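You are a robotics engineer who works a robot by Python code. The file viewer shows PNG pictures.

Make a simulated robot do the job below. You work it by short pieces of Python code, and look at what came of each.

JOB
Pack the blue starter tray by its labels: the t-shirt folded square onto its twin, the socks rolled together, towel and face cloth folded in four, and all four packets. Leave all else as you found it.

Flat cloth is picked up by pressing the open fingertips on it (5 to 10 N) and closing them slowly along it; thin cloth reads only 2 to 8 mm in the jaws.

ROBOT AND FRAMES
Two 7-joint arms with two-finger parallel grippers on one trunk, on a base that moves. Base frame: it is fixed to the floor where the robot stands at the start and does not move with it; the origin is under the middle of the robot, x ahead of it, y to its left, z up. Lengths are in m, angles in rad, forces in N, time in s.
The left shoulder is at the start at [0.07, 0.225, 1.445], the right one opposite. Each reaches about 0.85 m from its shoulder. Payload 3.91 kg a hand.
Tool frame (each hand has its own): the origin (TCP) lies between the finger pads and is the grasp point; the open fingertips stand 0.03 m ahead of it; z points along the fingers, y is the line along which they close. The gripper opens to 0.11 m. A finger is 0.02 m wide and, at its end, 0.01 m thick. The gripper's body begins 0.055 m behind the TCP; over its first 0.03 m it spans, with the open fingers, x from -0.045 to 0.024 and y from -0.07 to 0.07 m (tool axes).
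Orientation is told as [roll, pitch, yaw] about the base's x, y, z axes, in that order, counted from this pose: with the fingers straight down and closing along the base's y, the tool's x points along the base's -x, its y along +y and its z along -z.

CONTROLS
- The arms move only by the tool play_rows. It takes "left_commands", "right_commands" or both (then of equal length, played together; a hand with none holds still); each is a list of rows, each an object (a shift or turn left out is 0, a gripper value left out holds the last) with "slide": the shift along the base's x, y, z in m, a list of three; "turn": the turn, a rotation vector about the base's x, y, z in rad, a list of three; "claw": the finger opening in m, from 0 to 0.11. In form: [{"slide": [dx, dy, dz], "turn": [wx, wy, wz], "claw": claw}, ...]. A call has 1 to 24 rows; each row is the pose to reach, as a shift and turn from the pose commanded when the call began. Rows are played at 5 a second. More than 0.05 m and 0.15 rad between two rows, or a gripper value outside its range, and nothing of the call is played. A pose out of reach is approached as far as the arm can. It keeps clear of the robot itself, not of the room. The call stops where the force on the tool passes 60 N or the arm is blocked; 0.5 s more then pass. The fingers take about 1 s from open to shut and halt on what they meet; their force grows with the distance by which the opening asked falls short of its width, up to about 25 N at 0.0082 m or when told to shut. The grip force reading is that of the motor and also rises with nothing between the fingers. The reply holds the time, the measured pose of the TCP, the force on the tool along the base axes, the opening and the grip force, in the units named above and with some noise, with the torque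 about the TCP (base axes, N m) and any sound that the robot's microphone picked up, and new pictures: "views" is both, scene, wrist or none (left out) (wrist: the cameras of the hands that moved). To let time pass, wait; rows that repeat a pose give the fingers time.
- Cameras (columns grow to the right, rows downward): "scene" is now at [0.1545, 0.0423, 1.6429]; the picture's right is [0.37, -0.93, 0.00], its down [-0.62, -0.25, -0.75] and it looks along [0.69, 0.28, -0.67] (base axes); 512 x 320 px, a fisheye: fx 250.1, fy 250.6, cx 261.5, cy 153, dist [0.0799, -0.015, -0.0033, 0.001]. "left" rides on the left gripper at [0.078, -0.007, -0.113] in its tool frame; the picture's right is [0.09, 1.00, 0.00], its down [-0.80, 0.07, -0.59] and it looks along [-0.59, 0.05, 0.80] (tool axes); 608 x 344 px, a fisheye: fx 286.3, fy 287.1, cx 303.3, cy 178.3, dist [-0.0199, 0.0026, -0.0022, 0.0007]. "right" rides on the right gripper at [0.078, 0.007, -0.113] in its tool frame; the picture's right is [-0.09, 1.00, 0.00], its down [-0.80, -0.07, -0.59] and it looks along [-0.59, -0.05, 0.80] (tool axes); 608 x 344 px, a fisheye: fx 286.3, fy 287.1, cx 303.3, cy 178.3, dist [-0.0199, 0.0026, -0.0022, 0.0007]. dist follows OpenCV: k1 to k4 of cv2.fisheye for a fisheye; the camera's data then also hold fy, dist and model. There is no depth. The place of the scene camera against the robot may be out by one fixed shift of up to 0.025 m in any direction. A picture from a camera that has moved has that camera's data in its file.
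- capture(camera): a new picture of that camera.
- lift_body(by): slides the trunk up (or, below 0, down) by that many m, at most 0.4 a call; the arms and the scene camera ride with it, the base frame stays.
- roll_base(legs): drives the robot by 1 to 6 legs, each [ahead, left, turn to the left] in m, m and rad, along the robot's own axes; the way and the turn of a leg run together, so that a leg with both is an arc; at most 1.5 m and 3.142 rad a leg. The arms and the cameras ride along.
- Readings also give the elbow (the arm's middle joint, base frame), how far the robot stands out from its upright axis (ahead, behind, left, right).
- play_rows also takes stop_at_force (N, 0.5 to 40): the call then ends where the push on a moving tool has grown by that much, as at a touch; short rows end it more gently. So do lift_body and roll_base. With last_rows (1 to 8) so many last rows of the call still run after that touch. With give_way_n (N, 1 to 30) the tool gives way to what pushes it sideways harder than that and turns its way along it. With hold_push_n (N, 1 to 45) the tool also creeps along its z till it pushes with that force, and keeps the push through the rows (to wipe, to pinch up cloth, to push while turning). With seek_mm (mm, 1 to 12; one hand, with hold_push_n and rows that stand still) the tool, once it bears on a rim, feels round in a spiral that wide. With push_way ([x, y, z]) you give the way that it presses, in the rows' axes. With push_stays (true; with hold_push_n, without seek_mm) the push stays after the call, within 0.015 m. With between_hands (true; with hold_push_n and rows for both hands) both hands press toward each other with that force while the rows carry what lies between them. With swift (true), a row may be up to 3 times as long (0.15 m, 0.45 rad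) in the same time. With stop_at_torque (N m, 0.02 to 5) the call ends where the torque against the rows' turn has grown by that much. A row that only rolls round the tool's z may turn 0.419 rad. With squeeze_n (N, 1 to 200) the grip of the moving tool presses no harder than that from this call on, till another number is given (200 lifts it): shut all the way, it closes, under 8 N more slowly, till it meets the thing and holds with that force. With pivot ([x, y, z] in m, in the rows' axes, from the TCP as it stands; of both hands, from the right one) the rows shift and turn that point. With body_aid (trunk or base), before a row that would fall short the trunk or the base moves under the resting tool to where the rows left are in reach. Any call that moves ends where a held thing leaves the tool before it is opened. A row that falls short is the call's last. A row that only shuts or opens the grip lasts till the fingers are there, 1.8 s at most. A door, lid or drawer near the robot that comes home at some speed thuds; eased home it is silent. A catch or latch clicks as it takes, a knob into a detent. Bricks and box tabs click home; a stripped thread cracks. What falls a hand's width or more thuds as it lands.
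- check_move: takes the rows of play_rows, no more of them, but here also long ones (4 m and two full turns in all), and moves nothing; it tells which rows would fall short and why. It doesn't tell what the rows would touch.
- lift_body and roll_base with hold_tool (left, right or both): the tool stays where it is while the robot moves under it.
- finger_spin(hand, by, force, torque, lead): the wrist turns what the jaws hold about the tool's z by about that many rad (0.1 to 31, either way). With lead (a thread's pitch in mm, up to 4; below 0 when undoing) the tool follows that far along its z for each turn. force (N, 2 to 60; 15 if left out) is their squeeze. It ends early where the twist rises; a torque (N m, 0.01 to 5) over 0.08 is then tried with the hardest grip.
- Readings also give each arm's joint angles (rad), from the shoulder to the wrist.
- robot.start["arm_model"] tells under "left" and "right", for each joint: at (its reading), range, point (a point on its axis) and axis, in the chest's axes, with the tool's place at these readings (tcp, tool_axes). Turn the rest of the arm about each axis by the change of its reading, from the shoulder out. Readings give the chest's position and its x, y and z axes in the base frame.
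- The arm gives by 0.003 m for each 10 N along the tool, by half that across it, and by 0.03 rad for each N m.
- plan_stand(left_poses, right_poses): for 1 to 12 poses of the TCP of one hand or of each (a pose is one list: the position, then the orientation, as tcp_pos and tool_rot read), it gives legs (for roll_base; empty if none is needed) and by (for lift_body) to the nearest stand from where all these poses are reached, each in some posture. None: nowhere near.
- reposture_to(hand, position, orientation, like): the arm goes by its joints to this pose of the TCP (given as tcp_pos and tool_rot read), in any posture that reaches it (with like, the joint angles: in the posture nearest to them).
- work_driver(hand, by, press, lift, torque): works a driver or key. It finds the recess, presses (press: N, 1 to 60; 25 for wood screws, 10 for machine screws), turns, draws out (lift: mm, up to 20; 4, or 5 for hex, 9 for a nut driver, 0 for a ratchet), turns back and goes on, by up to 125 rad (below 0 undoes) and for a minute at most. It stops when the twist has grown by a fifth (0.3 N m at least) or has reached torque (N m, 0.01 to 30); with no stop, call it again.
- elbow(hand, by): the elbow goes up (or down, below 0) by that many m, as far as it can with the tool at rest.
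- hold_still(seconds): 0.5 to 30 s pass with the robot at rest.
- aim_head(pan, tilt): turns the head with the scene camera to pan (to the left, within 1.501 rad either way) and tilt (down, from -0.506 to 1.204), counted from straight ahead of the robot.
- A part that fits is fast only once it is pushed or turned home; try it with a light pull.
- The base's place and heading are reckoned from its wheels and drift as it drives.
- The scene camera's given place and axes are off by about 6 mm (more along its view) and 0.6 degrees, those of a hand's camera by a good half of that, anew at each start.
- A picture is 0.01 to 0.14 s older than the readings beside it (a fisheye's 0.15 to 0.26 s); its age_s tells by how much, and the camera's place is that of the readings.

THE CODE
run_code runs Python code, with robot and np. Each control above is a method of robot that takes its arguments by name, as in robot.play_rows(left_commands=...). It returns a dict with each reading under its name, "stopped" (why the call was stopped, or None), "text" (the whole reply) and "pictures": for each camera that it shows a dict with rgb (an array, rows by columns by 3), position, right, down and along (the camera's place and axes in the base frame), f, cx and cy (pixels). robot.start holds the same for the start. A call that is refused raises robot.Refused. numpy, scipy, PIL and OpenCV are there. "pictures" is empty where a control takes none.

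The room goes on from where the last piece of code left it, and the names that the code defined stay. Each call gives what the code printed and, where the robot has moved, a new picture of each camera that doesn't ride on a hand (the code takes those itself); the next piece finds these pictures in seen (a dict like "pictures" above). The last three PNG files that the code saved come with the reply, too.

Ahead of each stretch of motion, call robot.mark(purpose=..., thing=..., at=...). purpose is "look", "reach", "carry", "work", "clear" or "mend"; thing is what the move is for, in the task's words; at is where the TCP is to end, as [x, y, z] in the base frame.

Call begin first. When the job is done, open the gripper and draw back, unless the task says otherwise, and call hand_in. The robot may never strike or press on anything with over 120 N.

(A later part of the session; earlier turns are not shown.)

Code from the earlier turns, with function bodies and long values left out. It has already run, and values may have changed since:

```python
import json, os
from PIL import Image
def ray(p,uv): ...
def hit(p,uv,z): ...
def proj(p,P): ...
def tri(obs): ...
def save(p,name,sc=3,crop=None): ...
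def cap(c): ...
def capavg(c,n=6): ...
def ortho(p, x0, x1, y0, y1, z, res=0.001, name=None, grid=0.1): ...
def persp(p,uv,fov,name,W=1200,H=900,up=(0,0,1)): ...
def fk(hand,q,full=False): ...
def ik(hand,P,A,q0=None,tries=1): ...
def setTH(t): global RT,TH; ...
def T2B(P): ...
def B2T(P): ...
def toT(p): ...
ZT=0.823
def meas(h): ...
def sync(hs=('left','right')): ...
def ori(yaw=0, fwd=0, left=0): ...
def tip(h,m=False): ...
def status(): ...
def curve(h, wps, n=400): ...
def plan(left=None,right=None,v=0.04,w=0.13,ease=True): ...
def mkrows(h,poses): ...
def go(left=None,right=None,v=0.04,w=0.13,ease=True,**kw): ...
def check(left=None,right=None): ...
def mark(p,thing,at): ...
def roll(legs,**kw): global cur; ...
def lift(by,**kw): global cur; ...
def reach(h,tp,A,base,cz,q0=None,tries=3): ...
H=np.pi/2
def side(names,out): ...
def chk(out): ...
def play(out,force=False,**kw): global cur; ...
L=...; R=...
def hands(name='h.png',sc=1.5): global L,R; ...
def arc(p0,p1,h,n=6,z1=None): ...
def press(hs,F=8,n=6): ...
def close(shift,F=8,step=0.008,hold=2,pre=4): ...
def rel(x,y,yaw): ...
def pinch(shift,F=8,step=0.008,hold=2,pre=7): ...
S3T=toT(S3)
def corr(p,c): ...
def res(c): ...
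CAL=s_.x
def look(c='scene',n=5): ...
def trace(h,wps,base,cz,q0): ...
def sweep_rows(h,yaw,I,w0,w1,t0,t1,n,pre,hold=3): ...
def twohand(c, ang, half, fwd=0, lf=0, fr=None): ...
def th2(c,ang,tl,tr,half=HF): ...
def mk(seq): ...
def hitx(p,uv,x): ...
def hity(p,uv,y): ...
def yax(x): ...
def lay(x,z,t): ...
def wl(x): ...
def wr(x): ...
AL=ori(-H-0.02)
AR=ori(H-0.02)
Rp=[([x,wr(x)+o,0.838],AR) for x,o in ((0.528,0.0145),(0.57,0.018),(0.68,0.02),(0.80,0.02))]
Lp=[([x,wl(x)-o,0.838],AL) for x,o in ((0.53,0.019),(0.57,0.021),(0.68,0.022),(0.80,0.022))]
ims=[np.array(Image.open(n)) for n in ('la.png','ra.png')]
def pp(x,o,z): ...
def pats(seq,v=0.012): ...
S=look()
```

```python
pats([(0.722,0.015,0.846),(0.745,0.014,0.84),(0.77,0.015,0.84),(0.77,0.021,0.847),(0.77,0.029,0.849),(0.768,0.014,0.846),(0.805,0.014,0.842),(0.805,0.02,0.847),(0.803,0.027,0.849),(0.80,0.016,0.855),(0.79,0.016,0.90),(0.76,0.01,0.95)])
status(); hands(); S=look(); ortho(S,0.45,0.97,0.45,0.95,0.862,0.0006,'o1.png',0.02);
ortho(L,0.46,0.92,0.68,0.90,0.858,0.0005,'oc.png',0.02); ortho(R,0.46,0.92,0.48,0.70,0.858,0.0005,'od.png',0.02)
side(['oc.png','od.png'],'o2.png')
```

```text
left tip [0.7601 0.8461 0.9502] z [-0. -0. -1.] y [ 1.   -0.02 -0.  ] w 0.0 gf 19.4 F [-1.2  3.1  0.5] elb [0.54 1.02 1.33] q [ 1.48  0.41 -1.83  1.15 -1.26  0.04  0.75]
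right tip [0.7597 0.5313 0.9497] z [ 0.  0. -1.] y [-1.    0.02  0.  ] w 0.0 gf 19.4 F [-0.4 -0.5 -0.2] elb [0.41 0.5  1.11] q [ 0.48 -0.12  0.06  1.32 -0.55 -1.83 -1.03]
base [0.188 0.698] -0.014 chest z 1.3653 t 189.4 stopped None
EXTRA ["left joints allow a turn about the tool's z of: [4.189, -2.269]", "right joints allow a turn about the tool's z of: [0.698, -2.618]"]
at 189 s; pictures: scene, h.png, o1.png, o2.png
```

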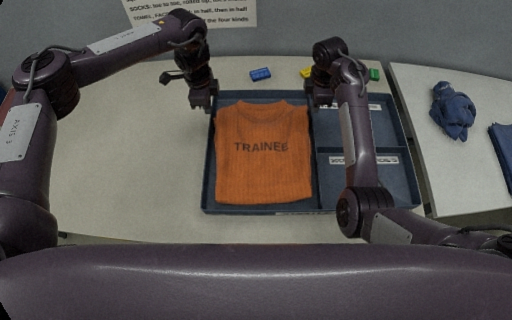

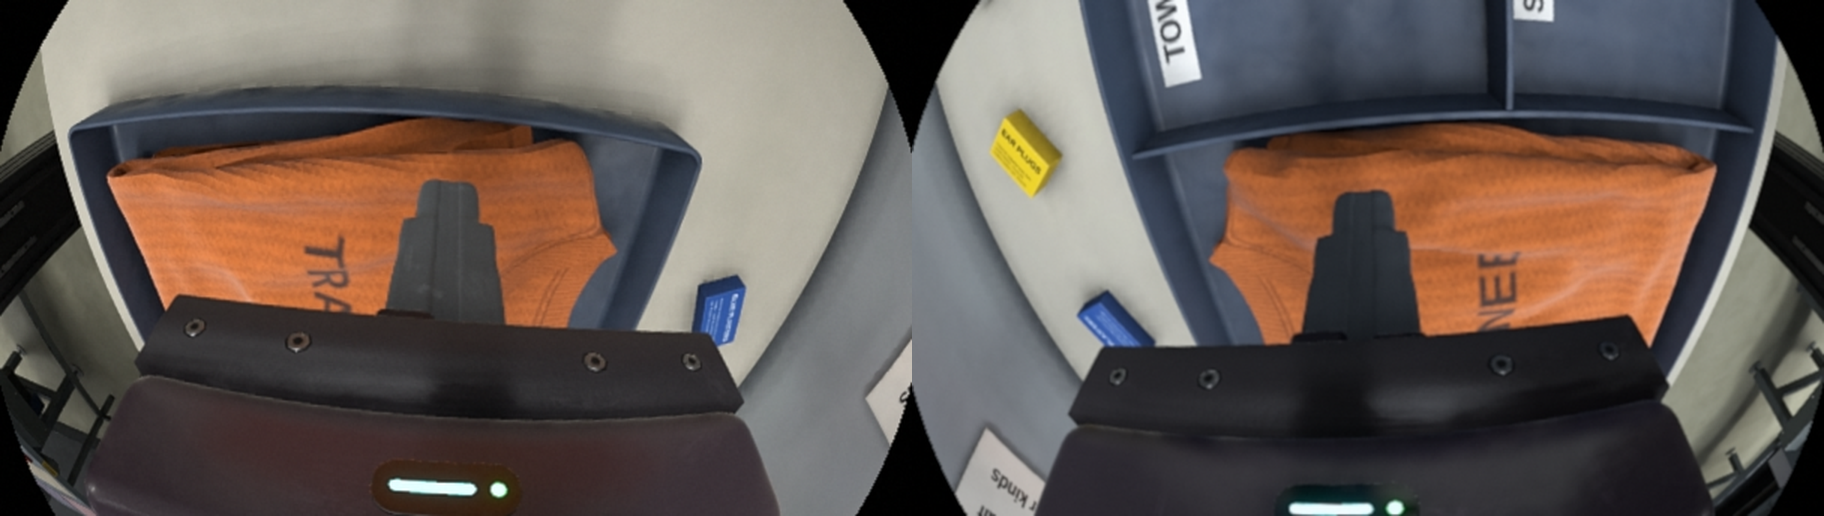

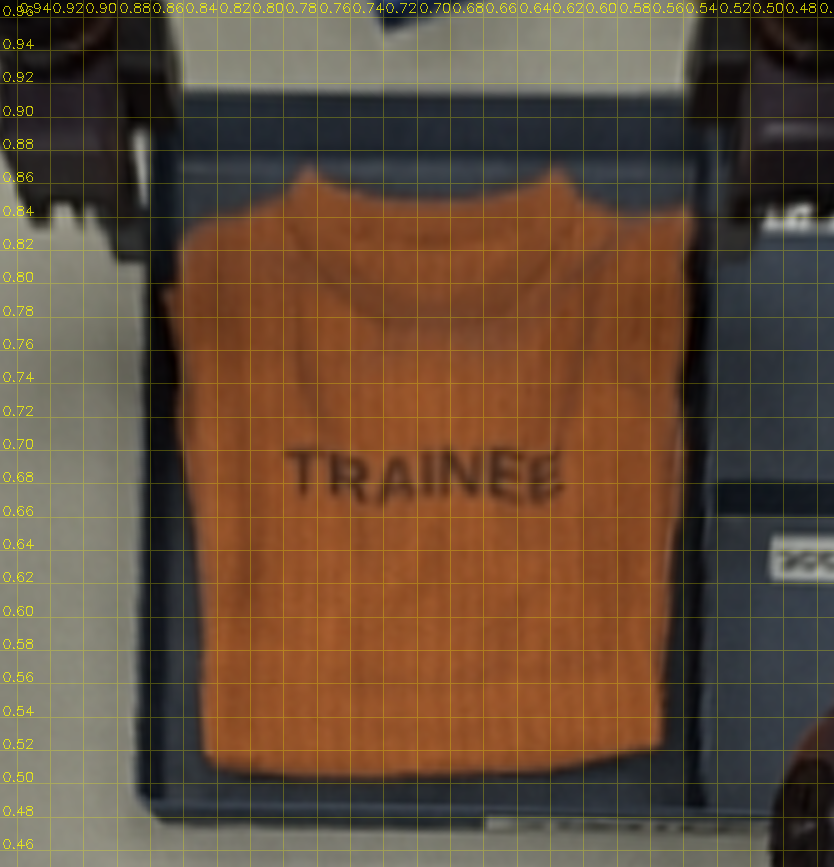

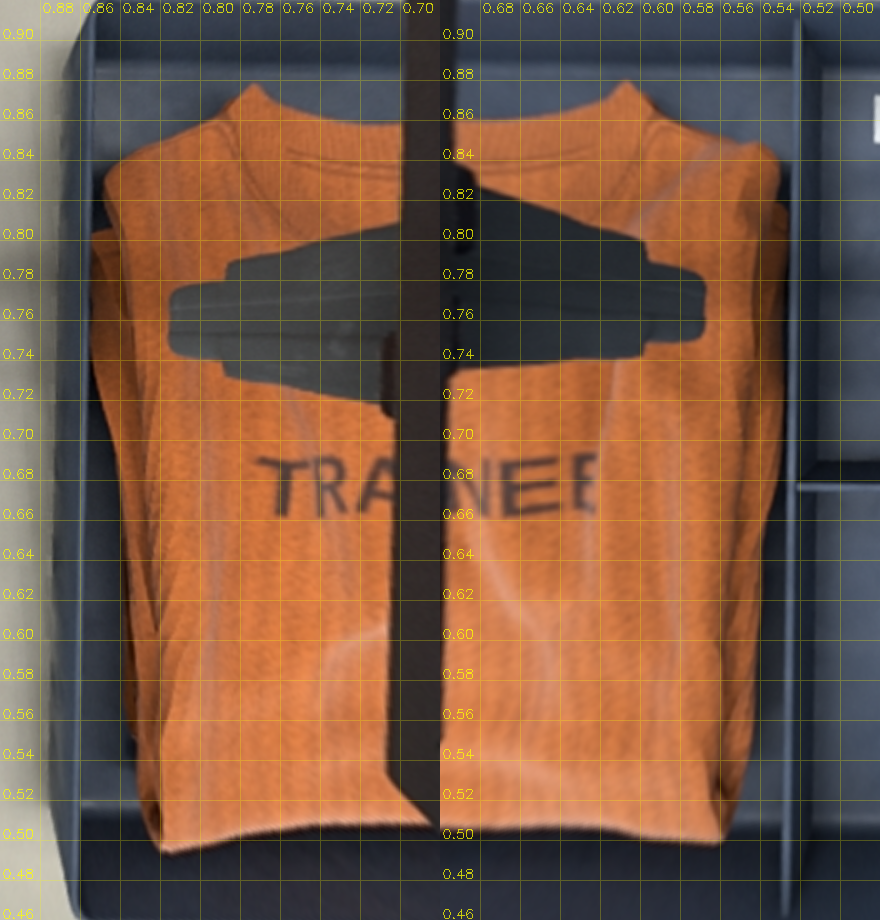

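```python
ortho(corr(S3T,CAL),0.40,1.16,1.55,2.16,ZT,0.0008,'o0.png',0.05);
```

```text
at 189 s; pictures: o0.png
```

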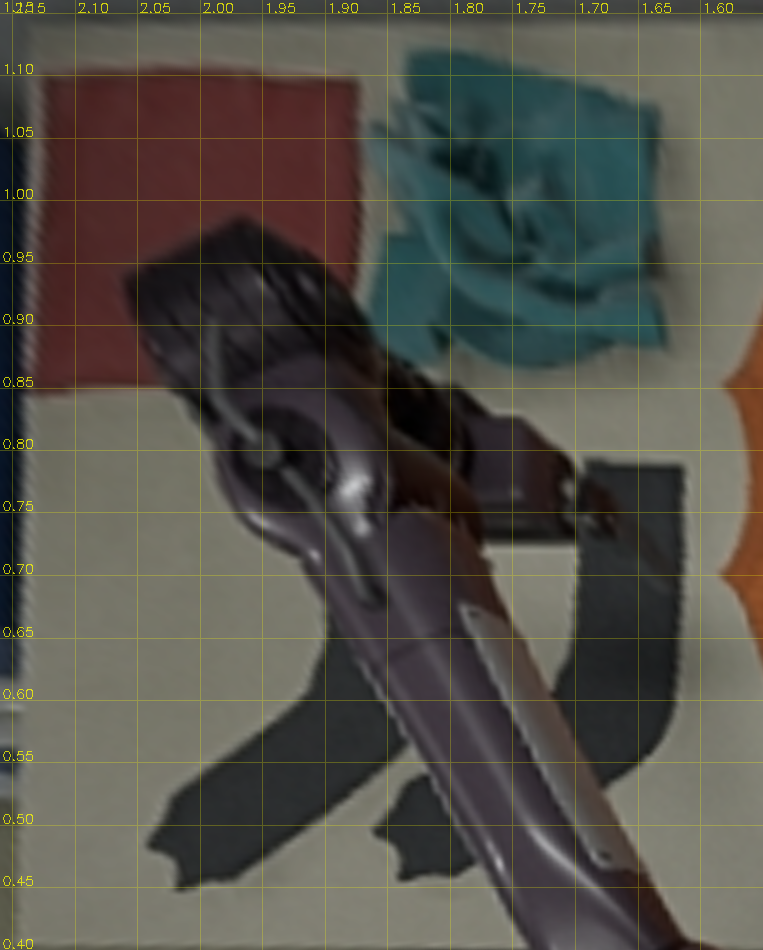

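```python
mark('reach','socks',[0.77,1.87,ZT])
roll([[0.06,1.0,0.012]]); status(); hands(); S=look(); ortho(S,0.40,1.16,1.45,2.18,ZT,0.0007,'o0.png',0.05); save(S,'s.png',3)
```

```text
left tip [0.8264 1.8516 0.95  ] z [-0.01 -0.   -1.  ] y [ 1.   -0.02 -0.  ] w 0.0 gf 19.8 F [-0.5  0.5  0.4] elb [0.61 2.02 1.33] q [ 1.47  0.41 -1.83  1.15 -1.26  0.04  0.75]
right tip [0.8283 1.5364 0.9495] z [ 0.  0. -1.] y [-1.    0.01  0.  ] w 0.0 gf 19.7 F [ 0.3 -0.1  1.2] elb [0.48 1.51 1.11] q [ 0.48 -0.12  0.06  1.32 -0.55 -1.83 -1.03]
base [0.257 1.7  ] -0.008 chest z 1.3653 t 195.2 stopped None
at 195 s; pictures: scene, h.png, o0.png, s.png
```

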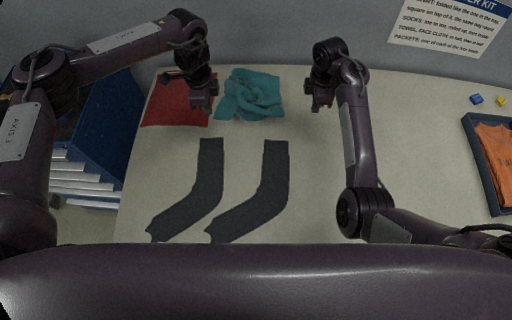

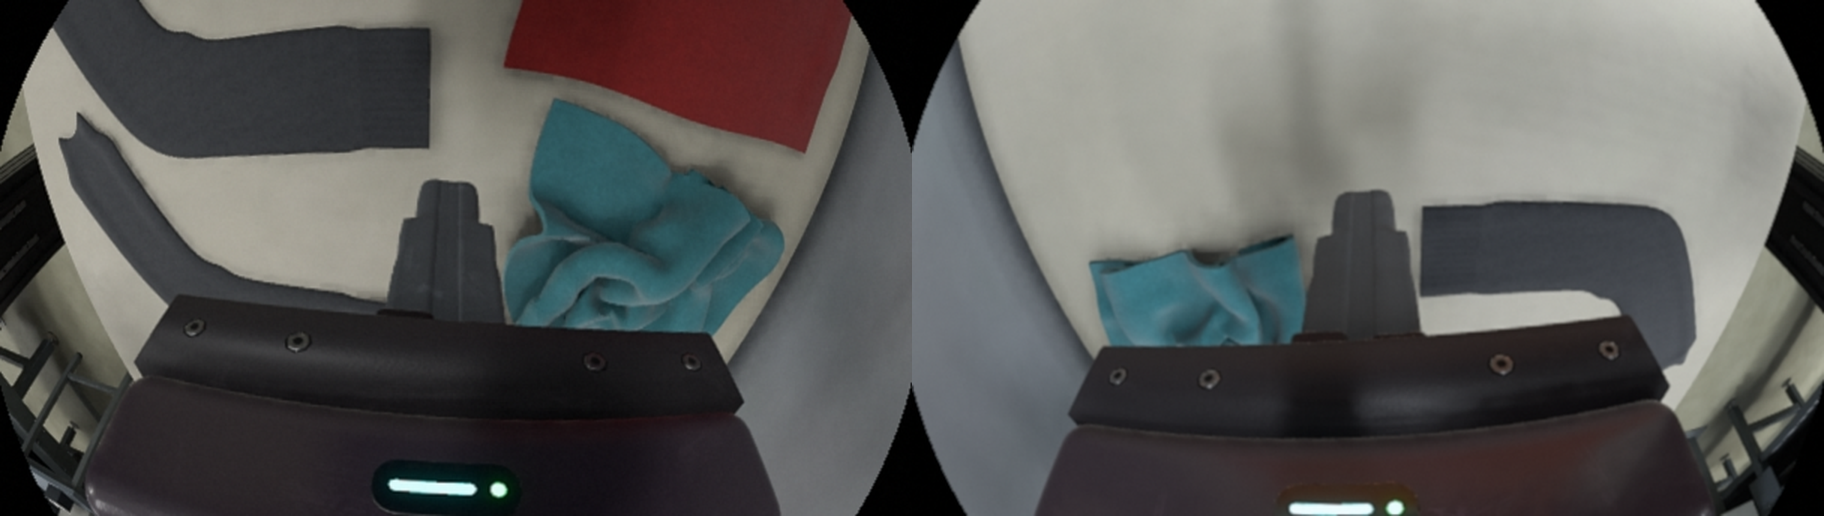

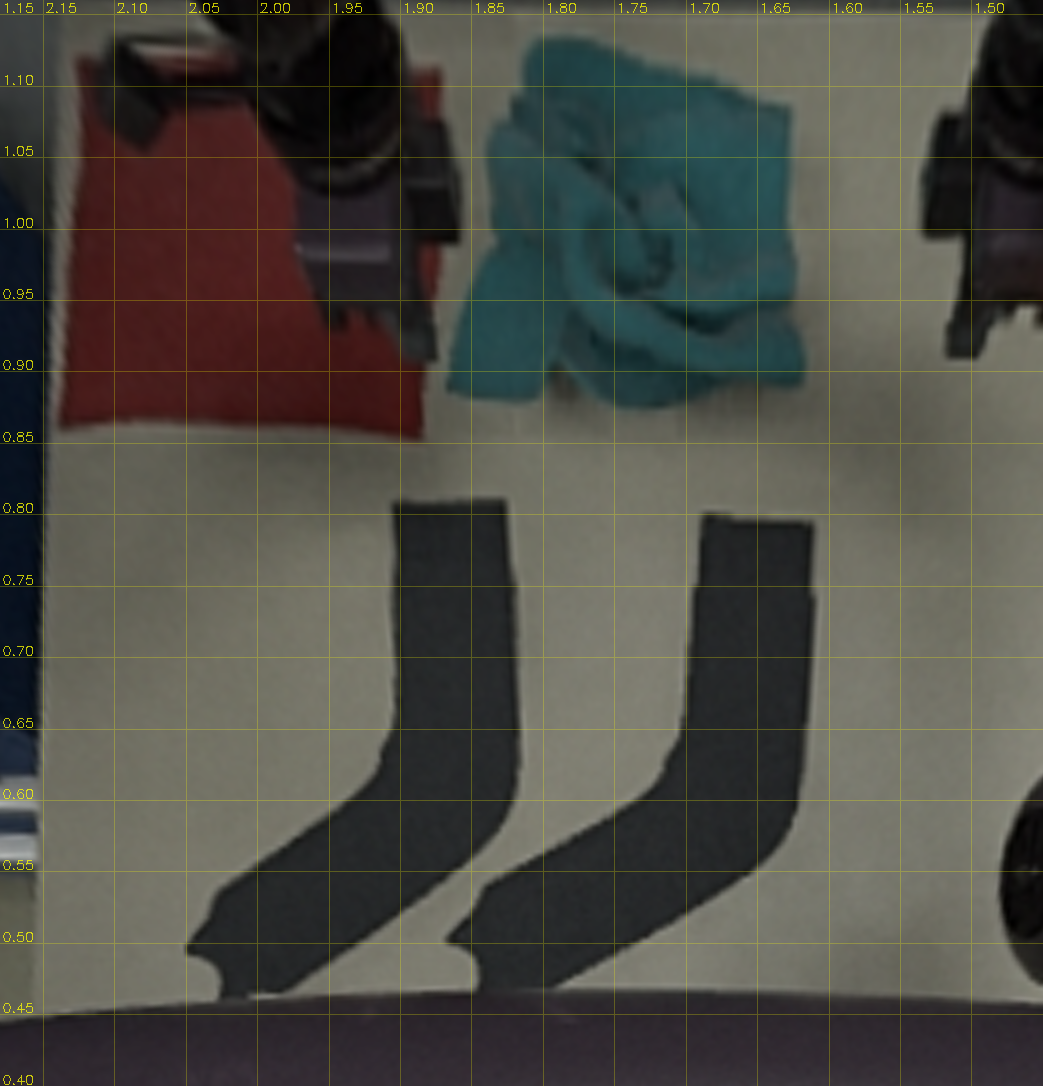

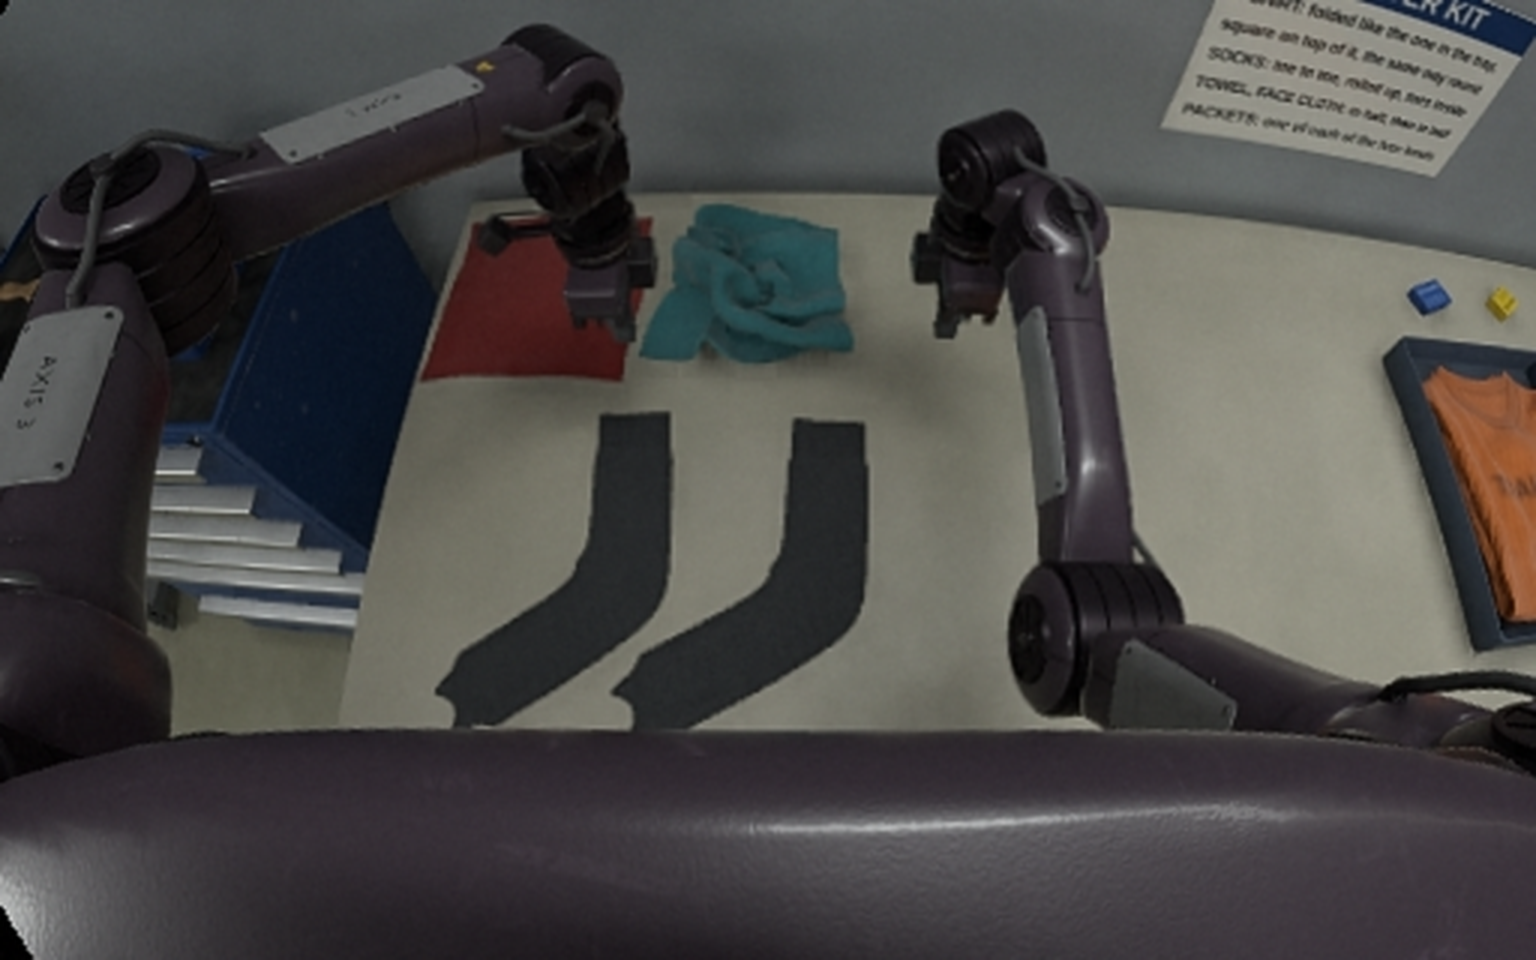

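```python
ortho(L,0.70,0.86,1.79,1.95,ZT,0.0004,'oa.png',0.02); ortho(R,0.70,0.86,1.57,1.73,ZT,0.0004,'ob.png',0.02); side(['oa.png','ob.png'],'o1.png')
go(left=[([0.785,1.864,0.88],ori(-H+0.03),0.04),([0.78,1.866,0.828],ori(-H+0.03),0.04)])
mark('work','socks',[0.77,1.866,ZT])
pinch({'left':[-0.012,0,0]},pre=6); status(); hands()
```

```text
left tip [0.7696 1.866  0.8222] z [ 0. -0. -1.] y [1.   0.03 0.  ] w 0.0043 gf 7.1 F [-0.3  1.8  7.6] elb [0.59 2.04 1.26] q [ 1.22  0.45 -1.87  1.17 -1.03 -0.12  0.77]
right tip [0.8282 1.5378 0.9495] z [ 0.  0. -1.] y [-1.    0.01  0.  ] w 0.0 gf 20.0 F [-0.7 -1.9  0.2] elb [0.48 1.51 1.11] q [ 0.48 -0.12  0.06  1.32 -0.55 -1.83 -1.03]
base [0.257 1.7  ] -0.008 chest z 1.3653 t 200.1 stopped None
EXTRA ["left joints allow a turn about the tool's z of: [4.189, -5.236]"]
at 200 s; pictures: scene, o1.png, h.png
```

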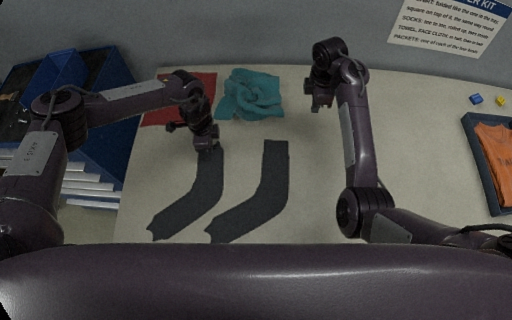

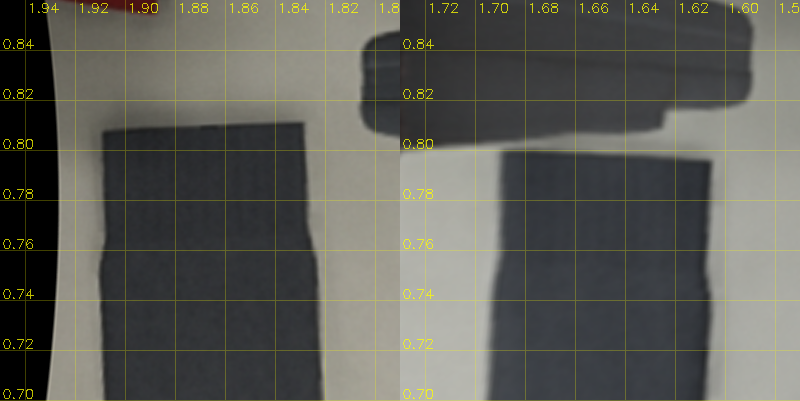

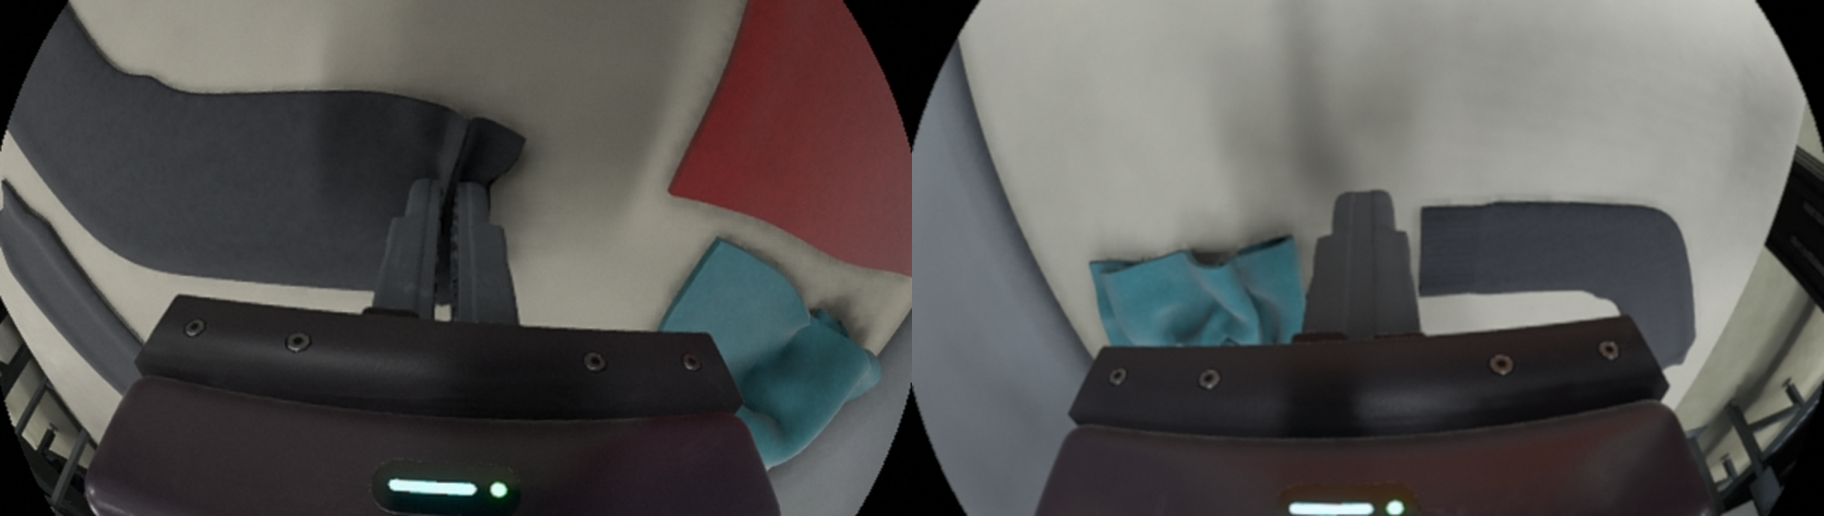

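```python
mark('carry','socks',[0.741,1.649,0.83])
Lw=[([0.71,1.868,0.94],ori(-H+0.03)),([0.63,1.87,1.07],ori(-H,0.1)),([0.60,1.77,1.10],ori(-H-0.03,0.1)),([0.61,1.675,1.06],ori(-H-0.06,0.1)),([0.68,1.653,0.93],ori(-H-0.06)),([0.741,1.649,0.831],ori(-H-0.06))]
Rw=[([0.81,1.50,0.95],ori(H-0.06),0.02),([0.79,1.46,0.945],None,0.04),([0.77,1.44,0.94],None,0.052),(None,),(None,),(None,)]
go(left=Lw,right=Rw,v=0.035); status(); hands(); S=look(); ortho(S,0.40,1.0,1.45,2.1,ZT,0.0007,'o0.png',0.05);
```

```text
left tip [0.7393 1.6499 0.8272] z [-0.01  0.01 -1.  ] y [ 1.   -0.06 -0.01] w 0.0043 gf 7.2 F [-1.6  1.6  2.5] elb [0.61 1.85 1.28] q [ 1.31 -0.18 -2.17  0.89 -0.98  0.12  1.14]
right tip [0.7702 1.4408 0.9399] z [ 0. -0. -1.] y [-1.    0.06 -0.  ] w 0.0519 gf 0.0 F [-0.7 -0.1  0.6] elb [0.43 1.5  1.08] q [ 0.29 -0.1   0.29  1.58 -0.61 -1.88 -1.18]
base [0.257 1.7  ] -0.008 chest z 1.3654 t 205.7 stopped None
EXTRA ["left joints allow a turn about the tool's z of: [4.363, -3.316]", "right joints allow a turn about the tool's z of: [0.698, -1.047]"]
at 206 s; pictures: scene, h.png, o0.png
```

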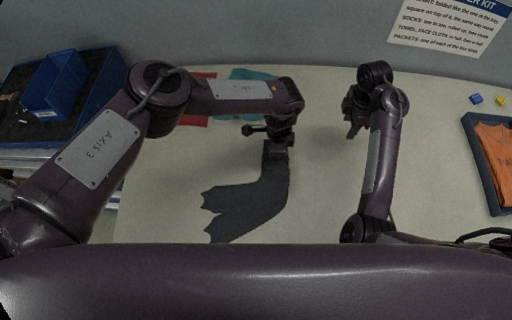

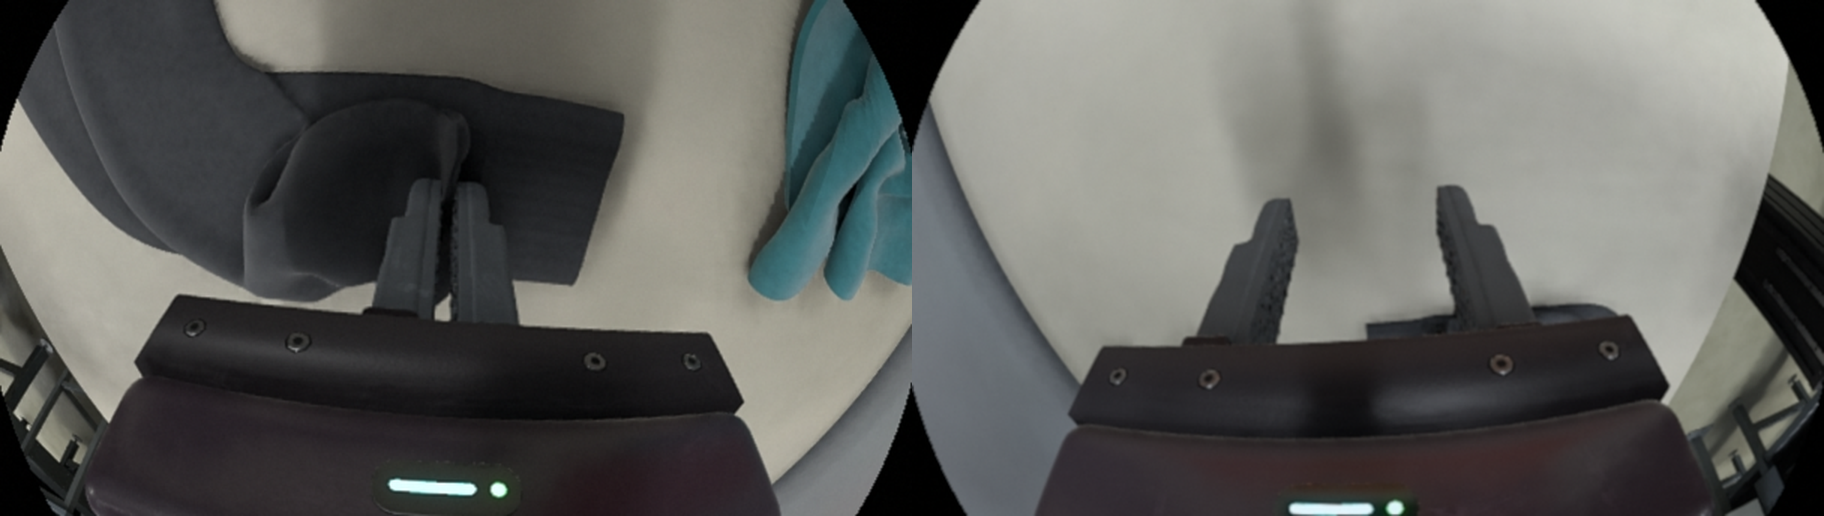

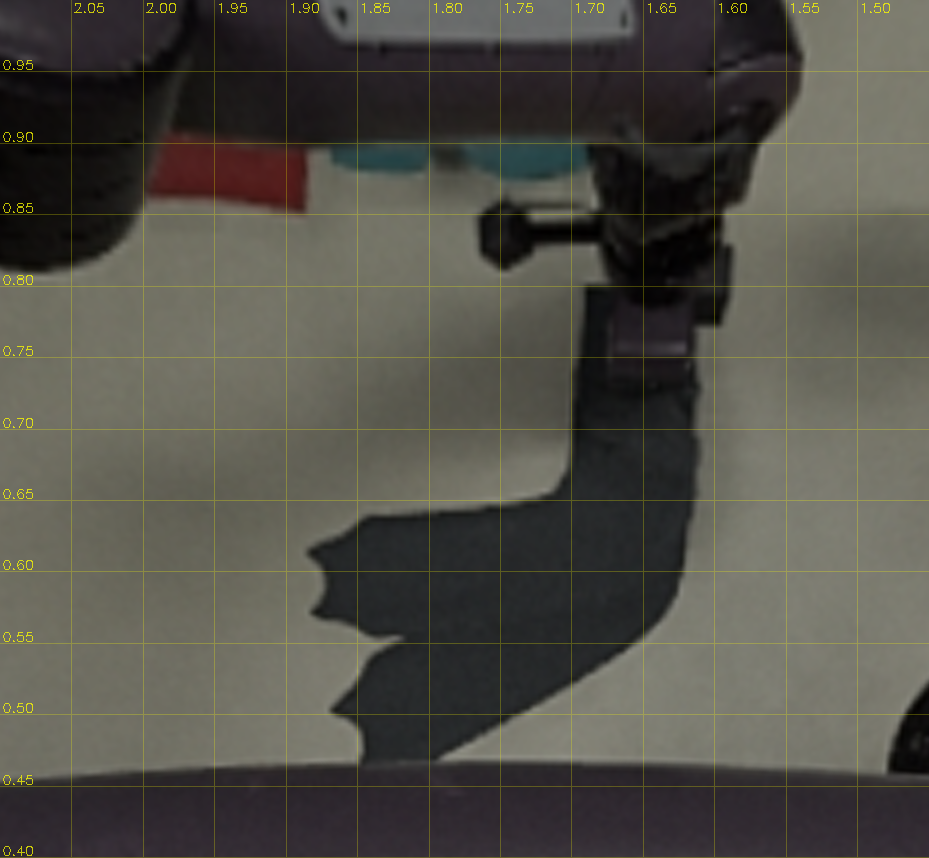

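```python
mark('clear','socks',[0.70,1.92,0.98])
go(left=[([0.748,1.65,0.831],None,0.022),([0.762,1.65,0.833],None,0.05),([0.765,1.66,0.89],None,0.05)],v=0.02)
mark('reach','socks',[0.77,1.648,ZT])
go(left=[([0.74,1.80,0.96],),([0.70,1.93,1.0],None,0.06)],right=[([0.77,1.52,0.91],),([0.77,1.648,0.87],ori(H-0.06),0.05)])
status(); hands(); ortho(R,0.66,0.86,1.57,1.75,ZT+0.003,0.0003,'ob.png',0.02);
```

```text
left tip [0.6986 1.9307 0.9961] z [-0.  0. -1.] y [ 1.   -0.06 -0.  ] w 0.0597 gf 0.0 F [-0.9  1.3  3. ] elb [0.54 2.14 1.41] q [ 1.84  0.84 -2.17  1.9  -1.14  0.04  0.96]
right tip [0.7701 1.6486 0.8699] z [-0. -0. -1.] y [-1.    0.06  0.  ] w 0.0488 gf 0.1 F [-1.3 -0.2 -0.1] elb [0.44 1.52 1.09] q [ 0.33 -0.12 -0.27  1.28 -0.45 -1.64 -0.77]
base [0.257 1.7  ] -0.006 chest z 1.3654 t 210.4 stopped None
EXTRA ["left joints allow a turn about the tool's z of: [4.014, -2.094]", "right joints allow a turn about the tool's z of: [2.094, -3.316]"]
at 210 s; pictures: scene, h.png, ob.png
```

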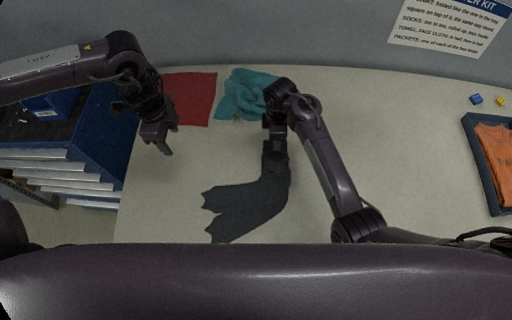

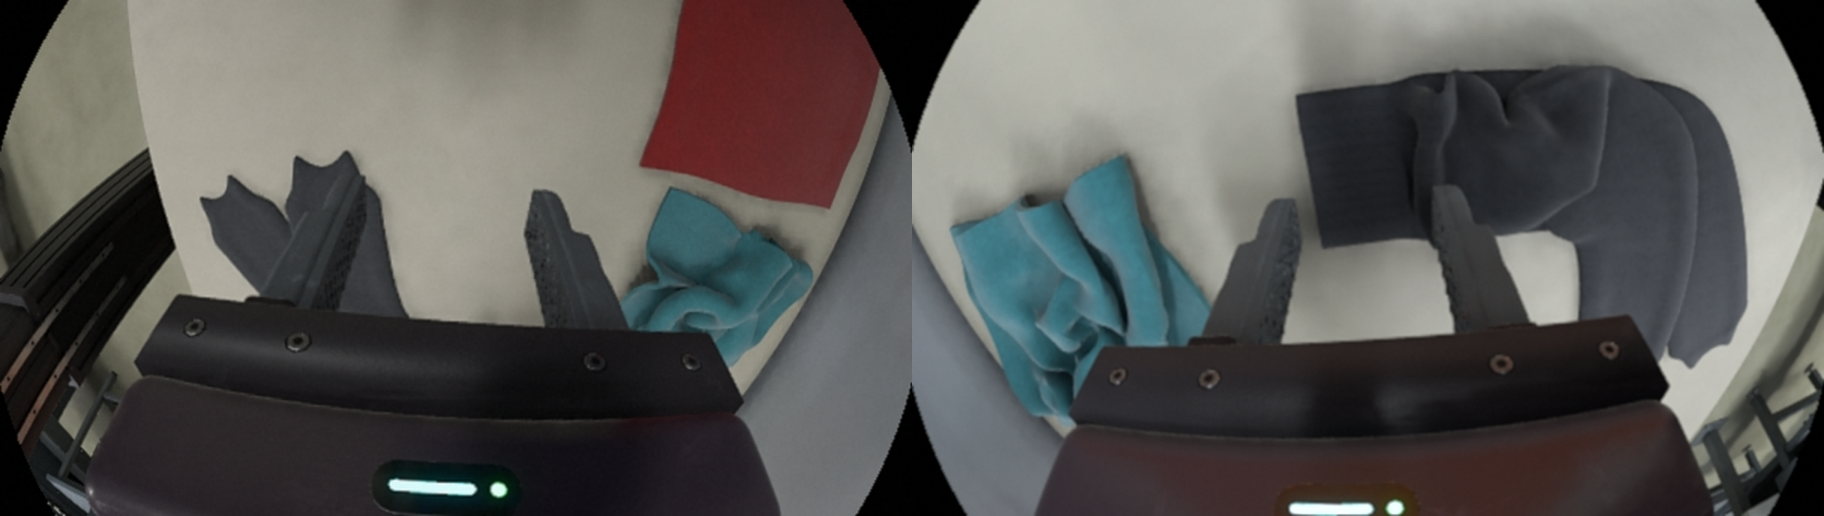

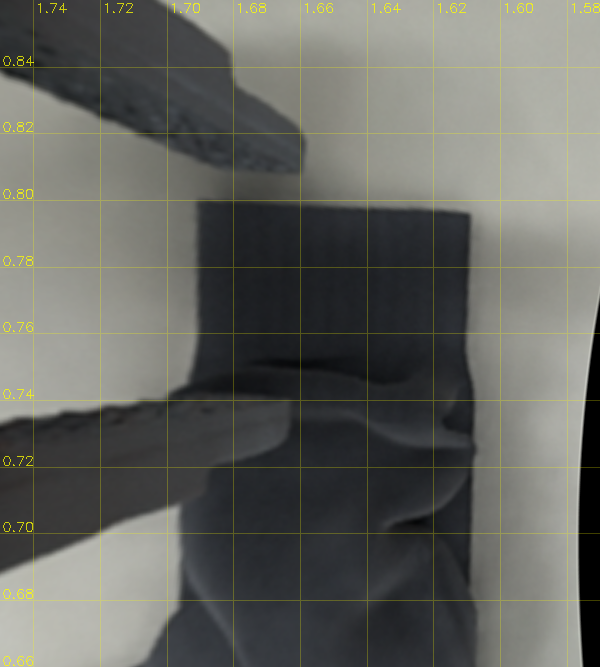

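```python
def bright(p,name,sc,crop,g=2.2):
    q=dict(p); q['rgb']=np.clip(p['rgb'].astype(float)*g,0,255).astype(np.uint8); save(q,name,sc,crop)
R=look('right',8); bright(R,'r.png',5,(240,20,560,200),2.6)
S=look('scene',8); bright(S,'s.png',9,(235,125,315,225),3.0)
```

```text
at 210 s; pictures: r.png, s.png
```

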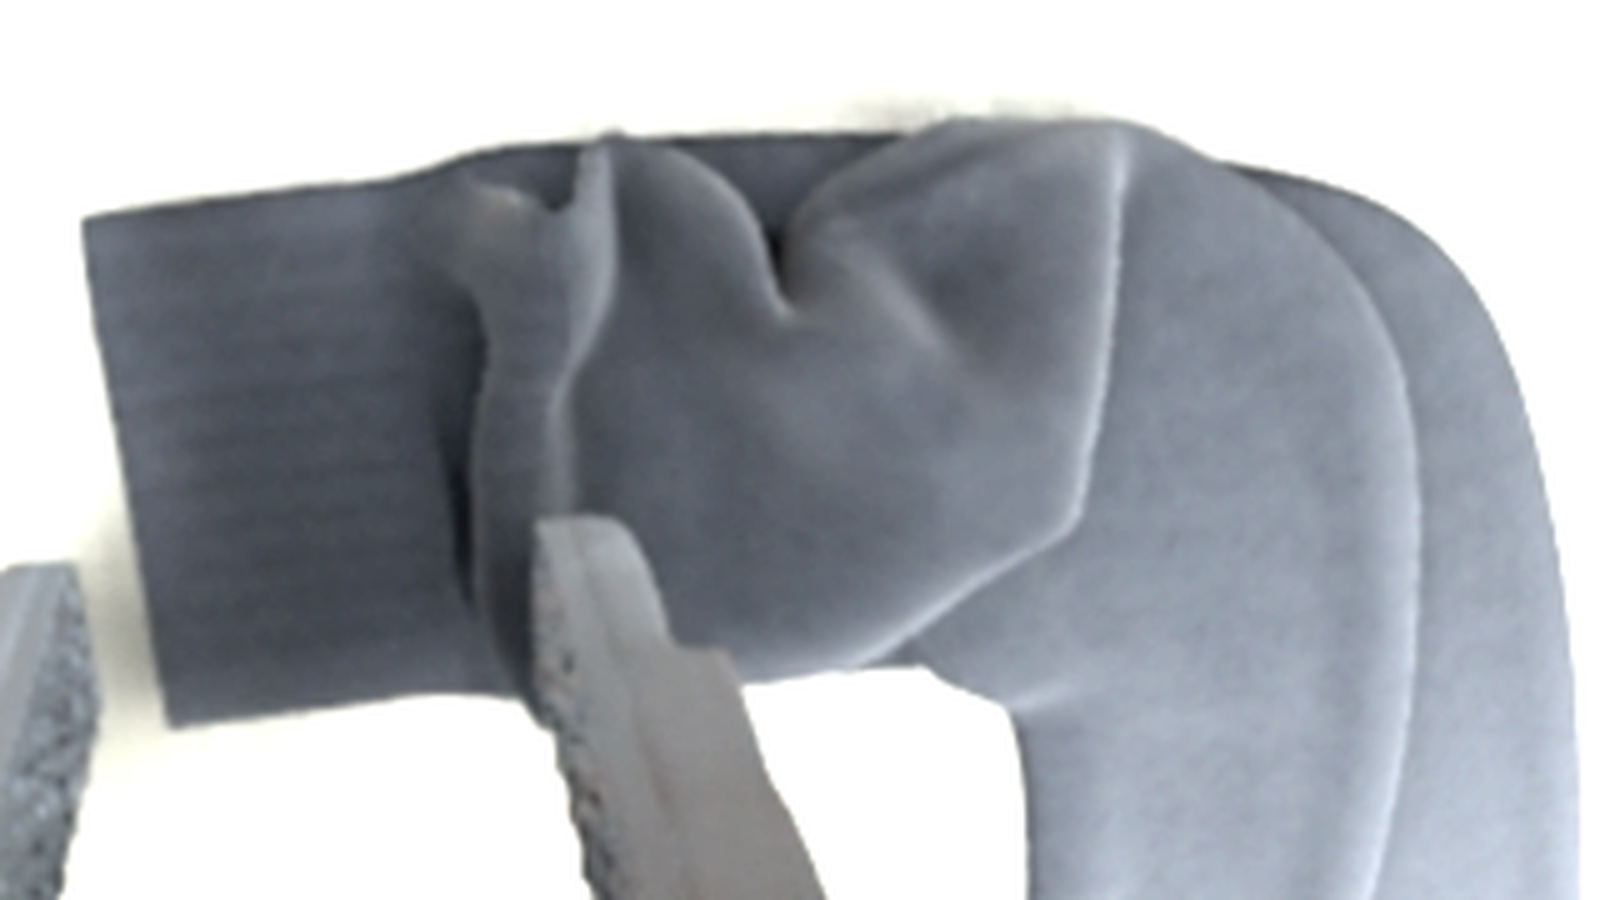

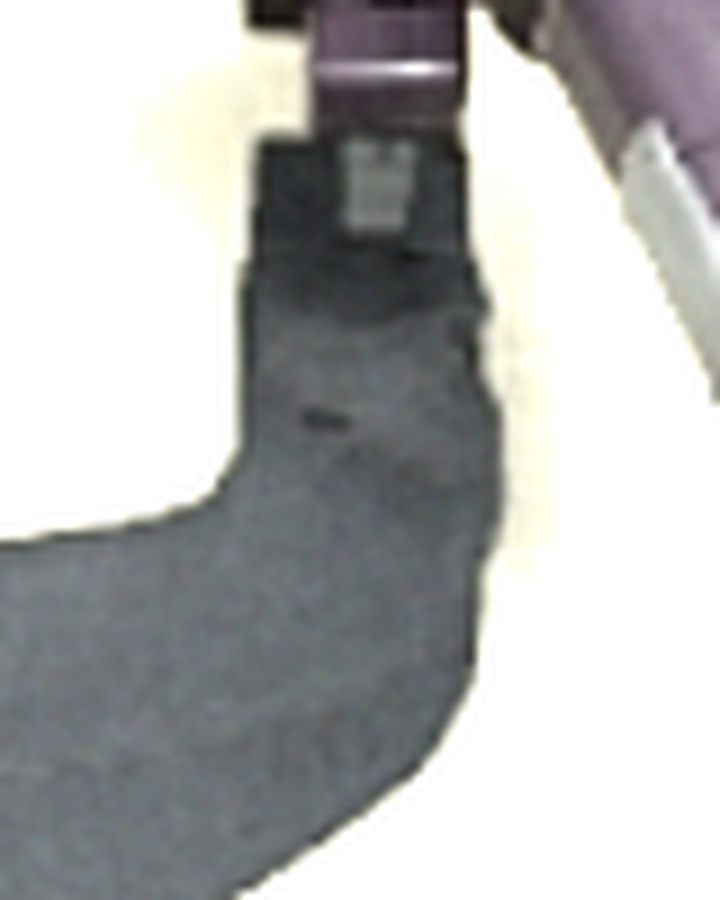

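```python
AB=ori(H-0.06,-0.05)
go(right=[([0.759,1.651,0.85],AB,0.062),([0.759,1.651,0.832],AB,0.062)])
mark('work','socks',[0.735,1.651,ZT])
pinch({'right':[-0.025,0.001,0]},pre=6); status(); R=look('right',5); bright(R,'r.png',3,(150,20,560,240),2.2)
```

```text
left tip [0.6982 1.9312 0.9963] z [-0.  0. -1.] y [ 1.   -0.06 -0.  ] w 0.0597 gf 0.0 F [-1.3  2.   2.6] elb [0.54 2.14 1.41] q [ 1.84  0.84 -2.17  1.9  -1.14  0.04  0.96]
right tip [0.7361 1.6533 0.825 ] z [-0.05 -0.   -1.  ] y [-1.    0.06  0.05] w 0.007 gf 24.9 F [1.7 1.3 7.4] elb [0.42 1.51 1.08] q [ 0.26 -0.1  -0.31  1.24 -0.44 -1.56 -0.74]
base [0.257 1.7  ] -0.006 chest z 1.3654 t 214.9 stopped None
EXTRA ["right joints allow a turn about the tool's z of: [1.571, -4.363]"]
at 215 s; pictures: scene, r.png
```

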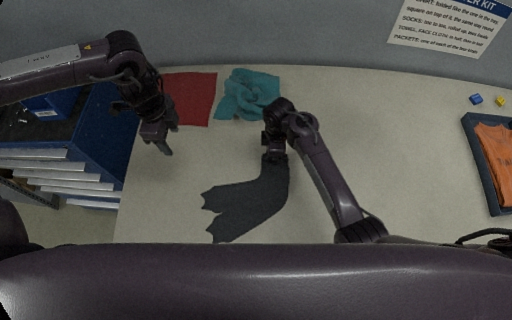

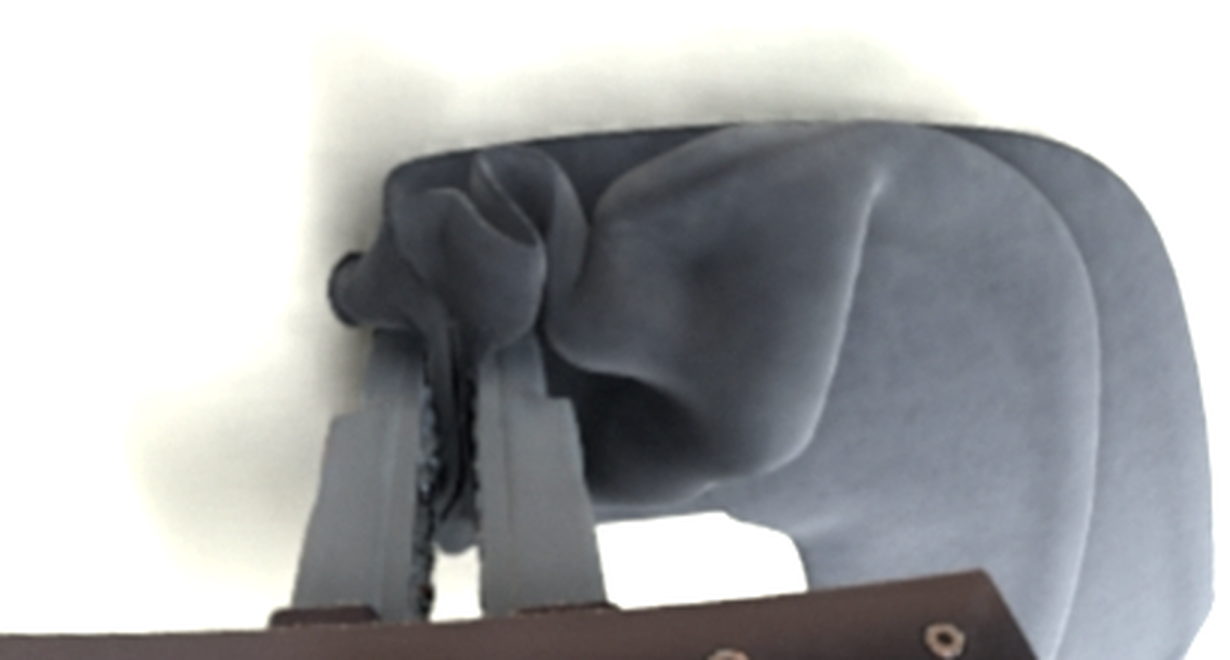

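```python
mark('carry','socks',[0.74,1.62,1.35])
lift(0.078)
Rw=[([0.69,1.655,1.02],ori(H,0.3)),([0.69,1.65,1.18],ori(H,0.75)),([0.75,1.62,1.35],ori(H,1.15))]
o=plan(right=Rw,v=0.035); print(chk(o)); play(o); status(); hands(); S=look(); save(S,'s.png',3)
```

```text
every row is in reach
left tip [0.6982 1.9312 1.0743] z [-0. -0. -1.] y [ 1.   -0.06 -0.  ] w 0.0597 gf 0.0 F [-0.2  0.4 -0.4] elb [0.53 2.14 1.49] q [ 1.84  0.84 -2.17  1.9  -1.14  0.04  0.96]
right tip [0.75   1.6203 1.3517] z [ 0.91  0.   -0.41] y [-0.41 -0.01 -0.91] w 0.007 gf 24.8 F [-0.8  0.1 -0.4] elb [0.49 1.42 1.69] q [ 2.56  0.22 -2.11  2.41 -1.28 -0.53  2.15]
base [0.257 1.7  ] -0.008 chest z 1.4435 t 223.3 stopped None
EXTRA ["right joints allow a turn about the tool's z of: [0.873, -5.236]"]
at 225 s; pictures: scene, h.png, s.png
```

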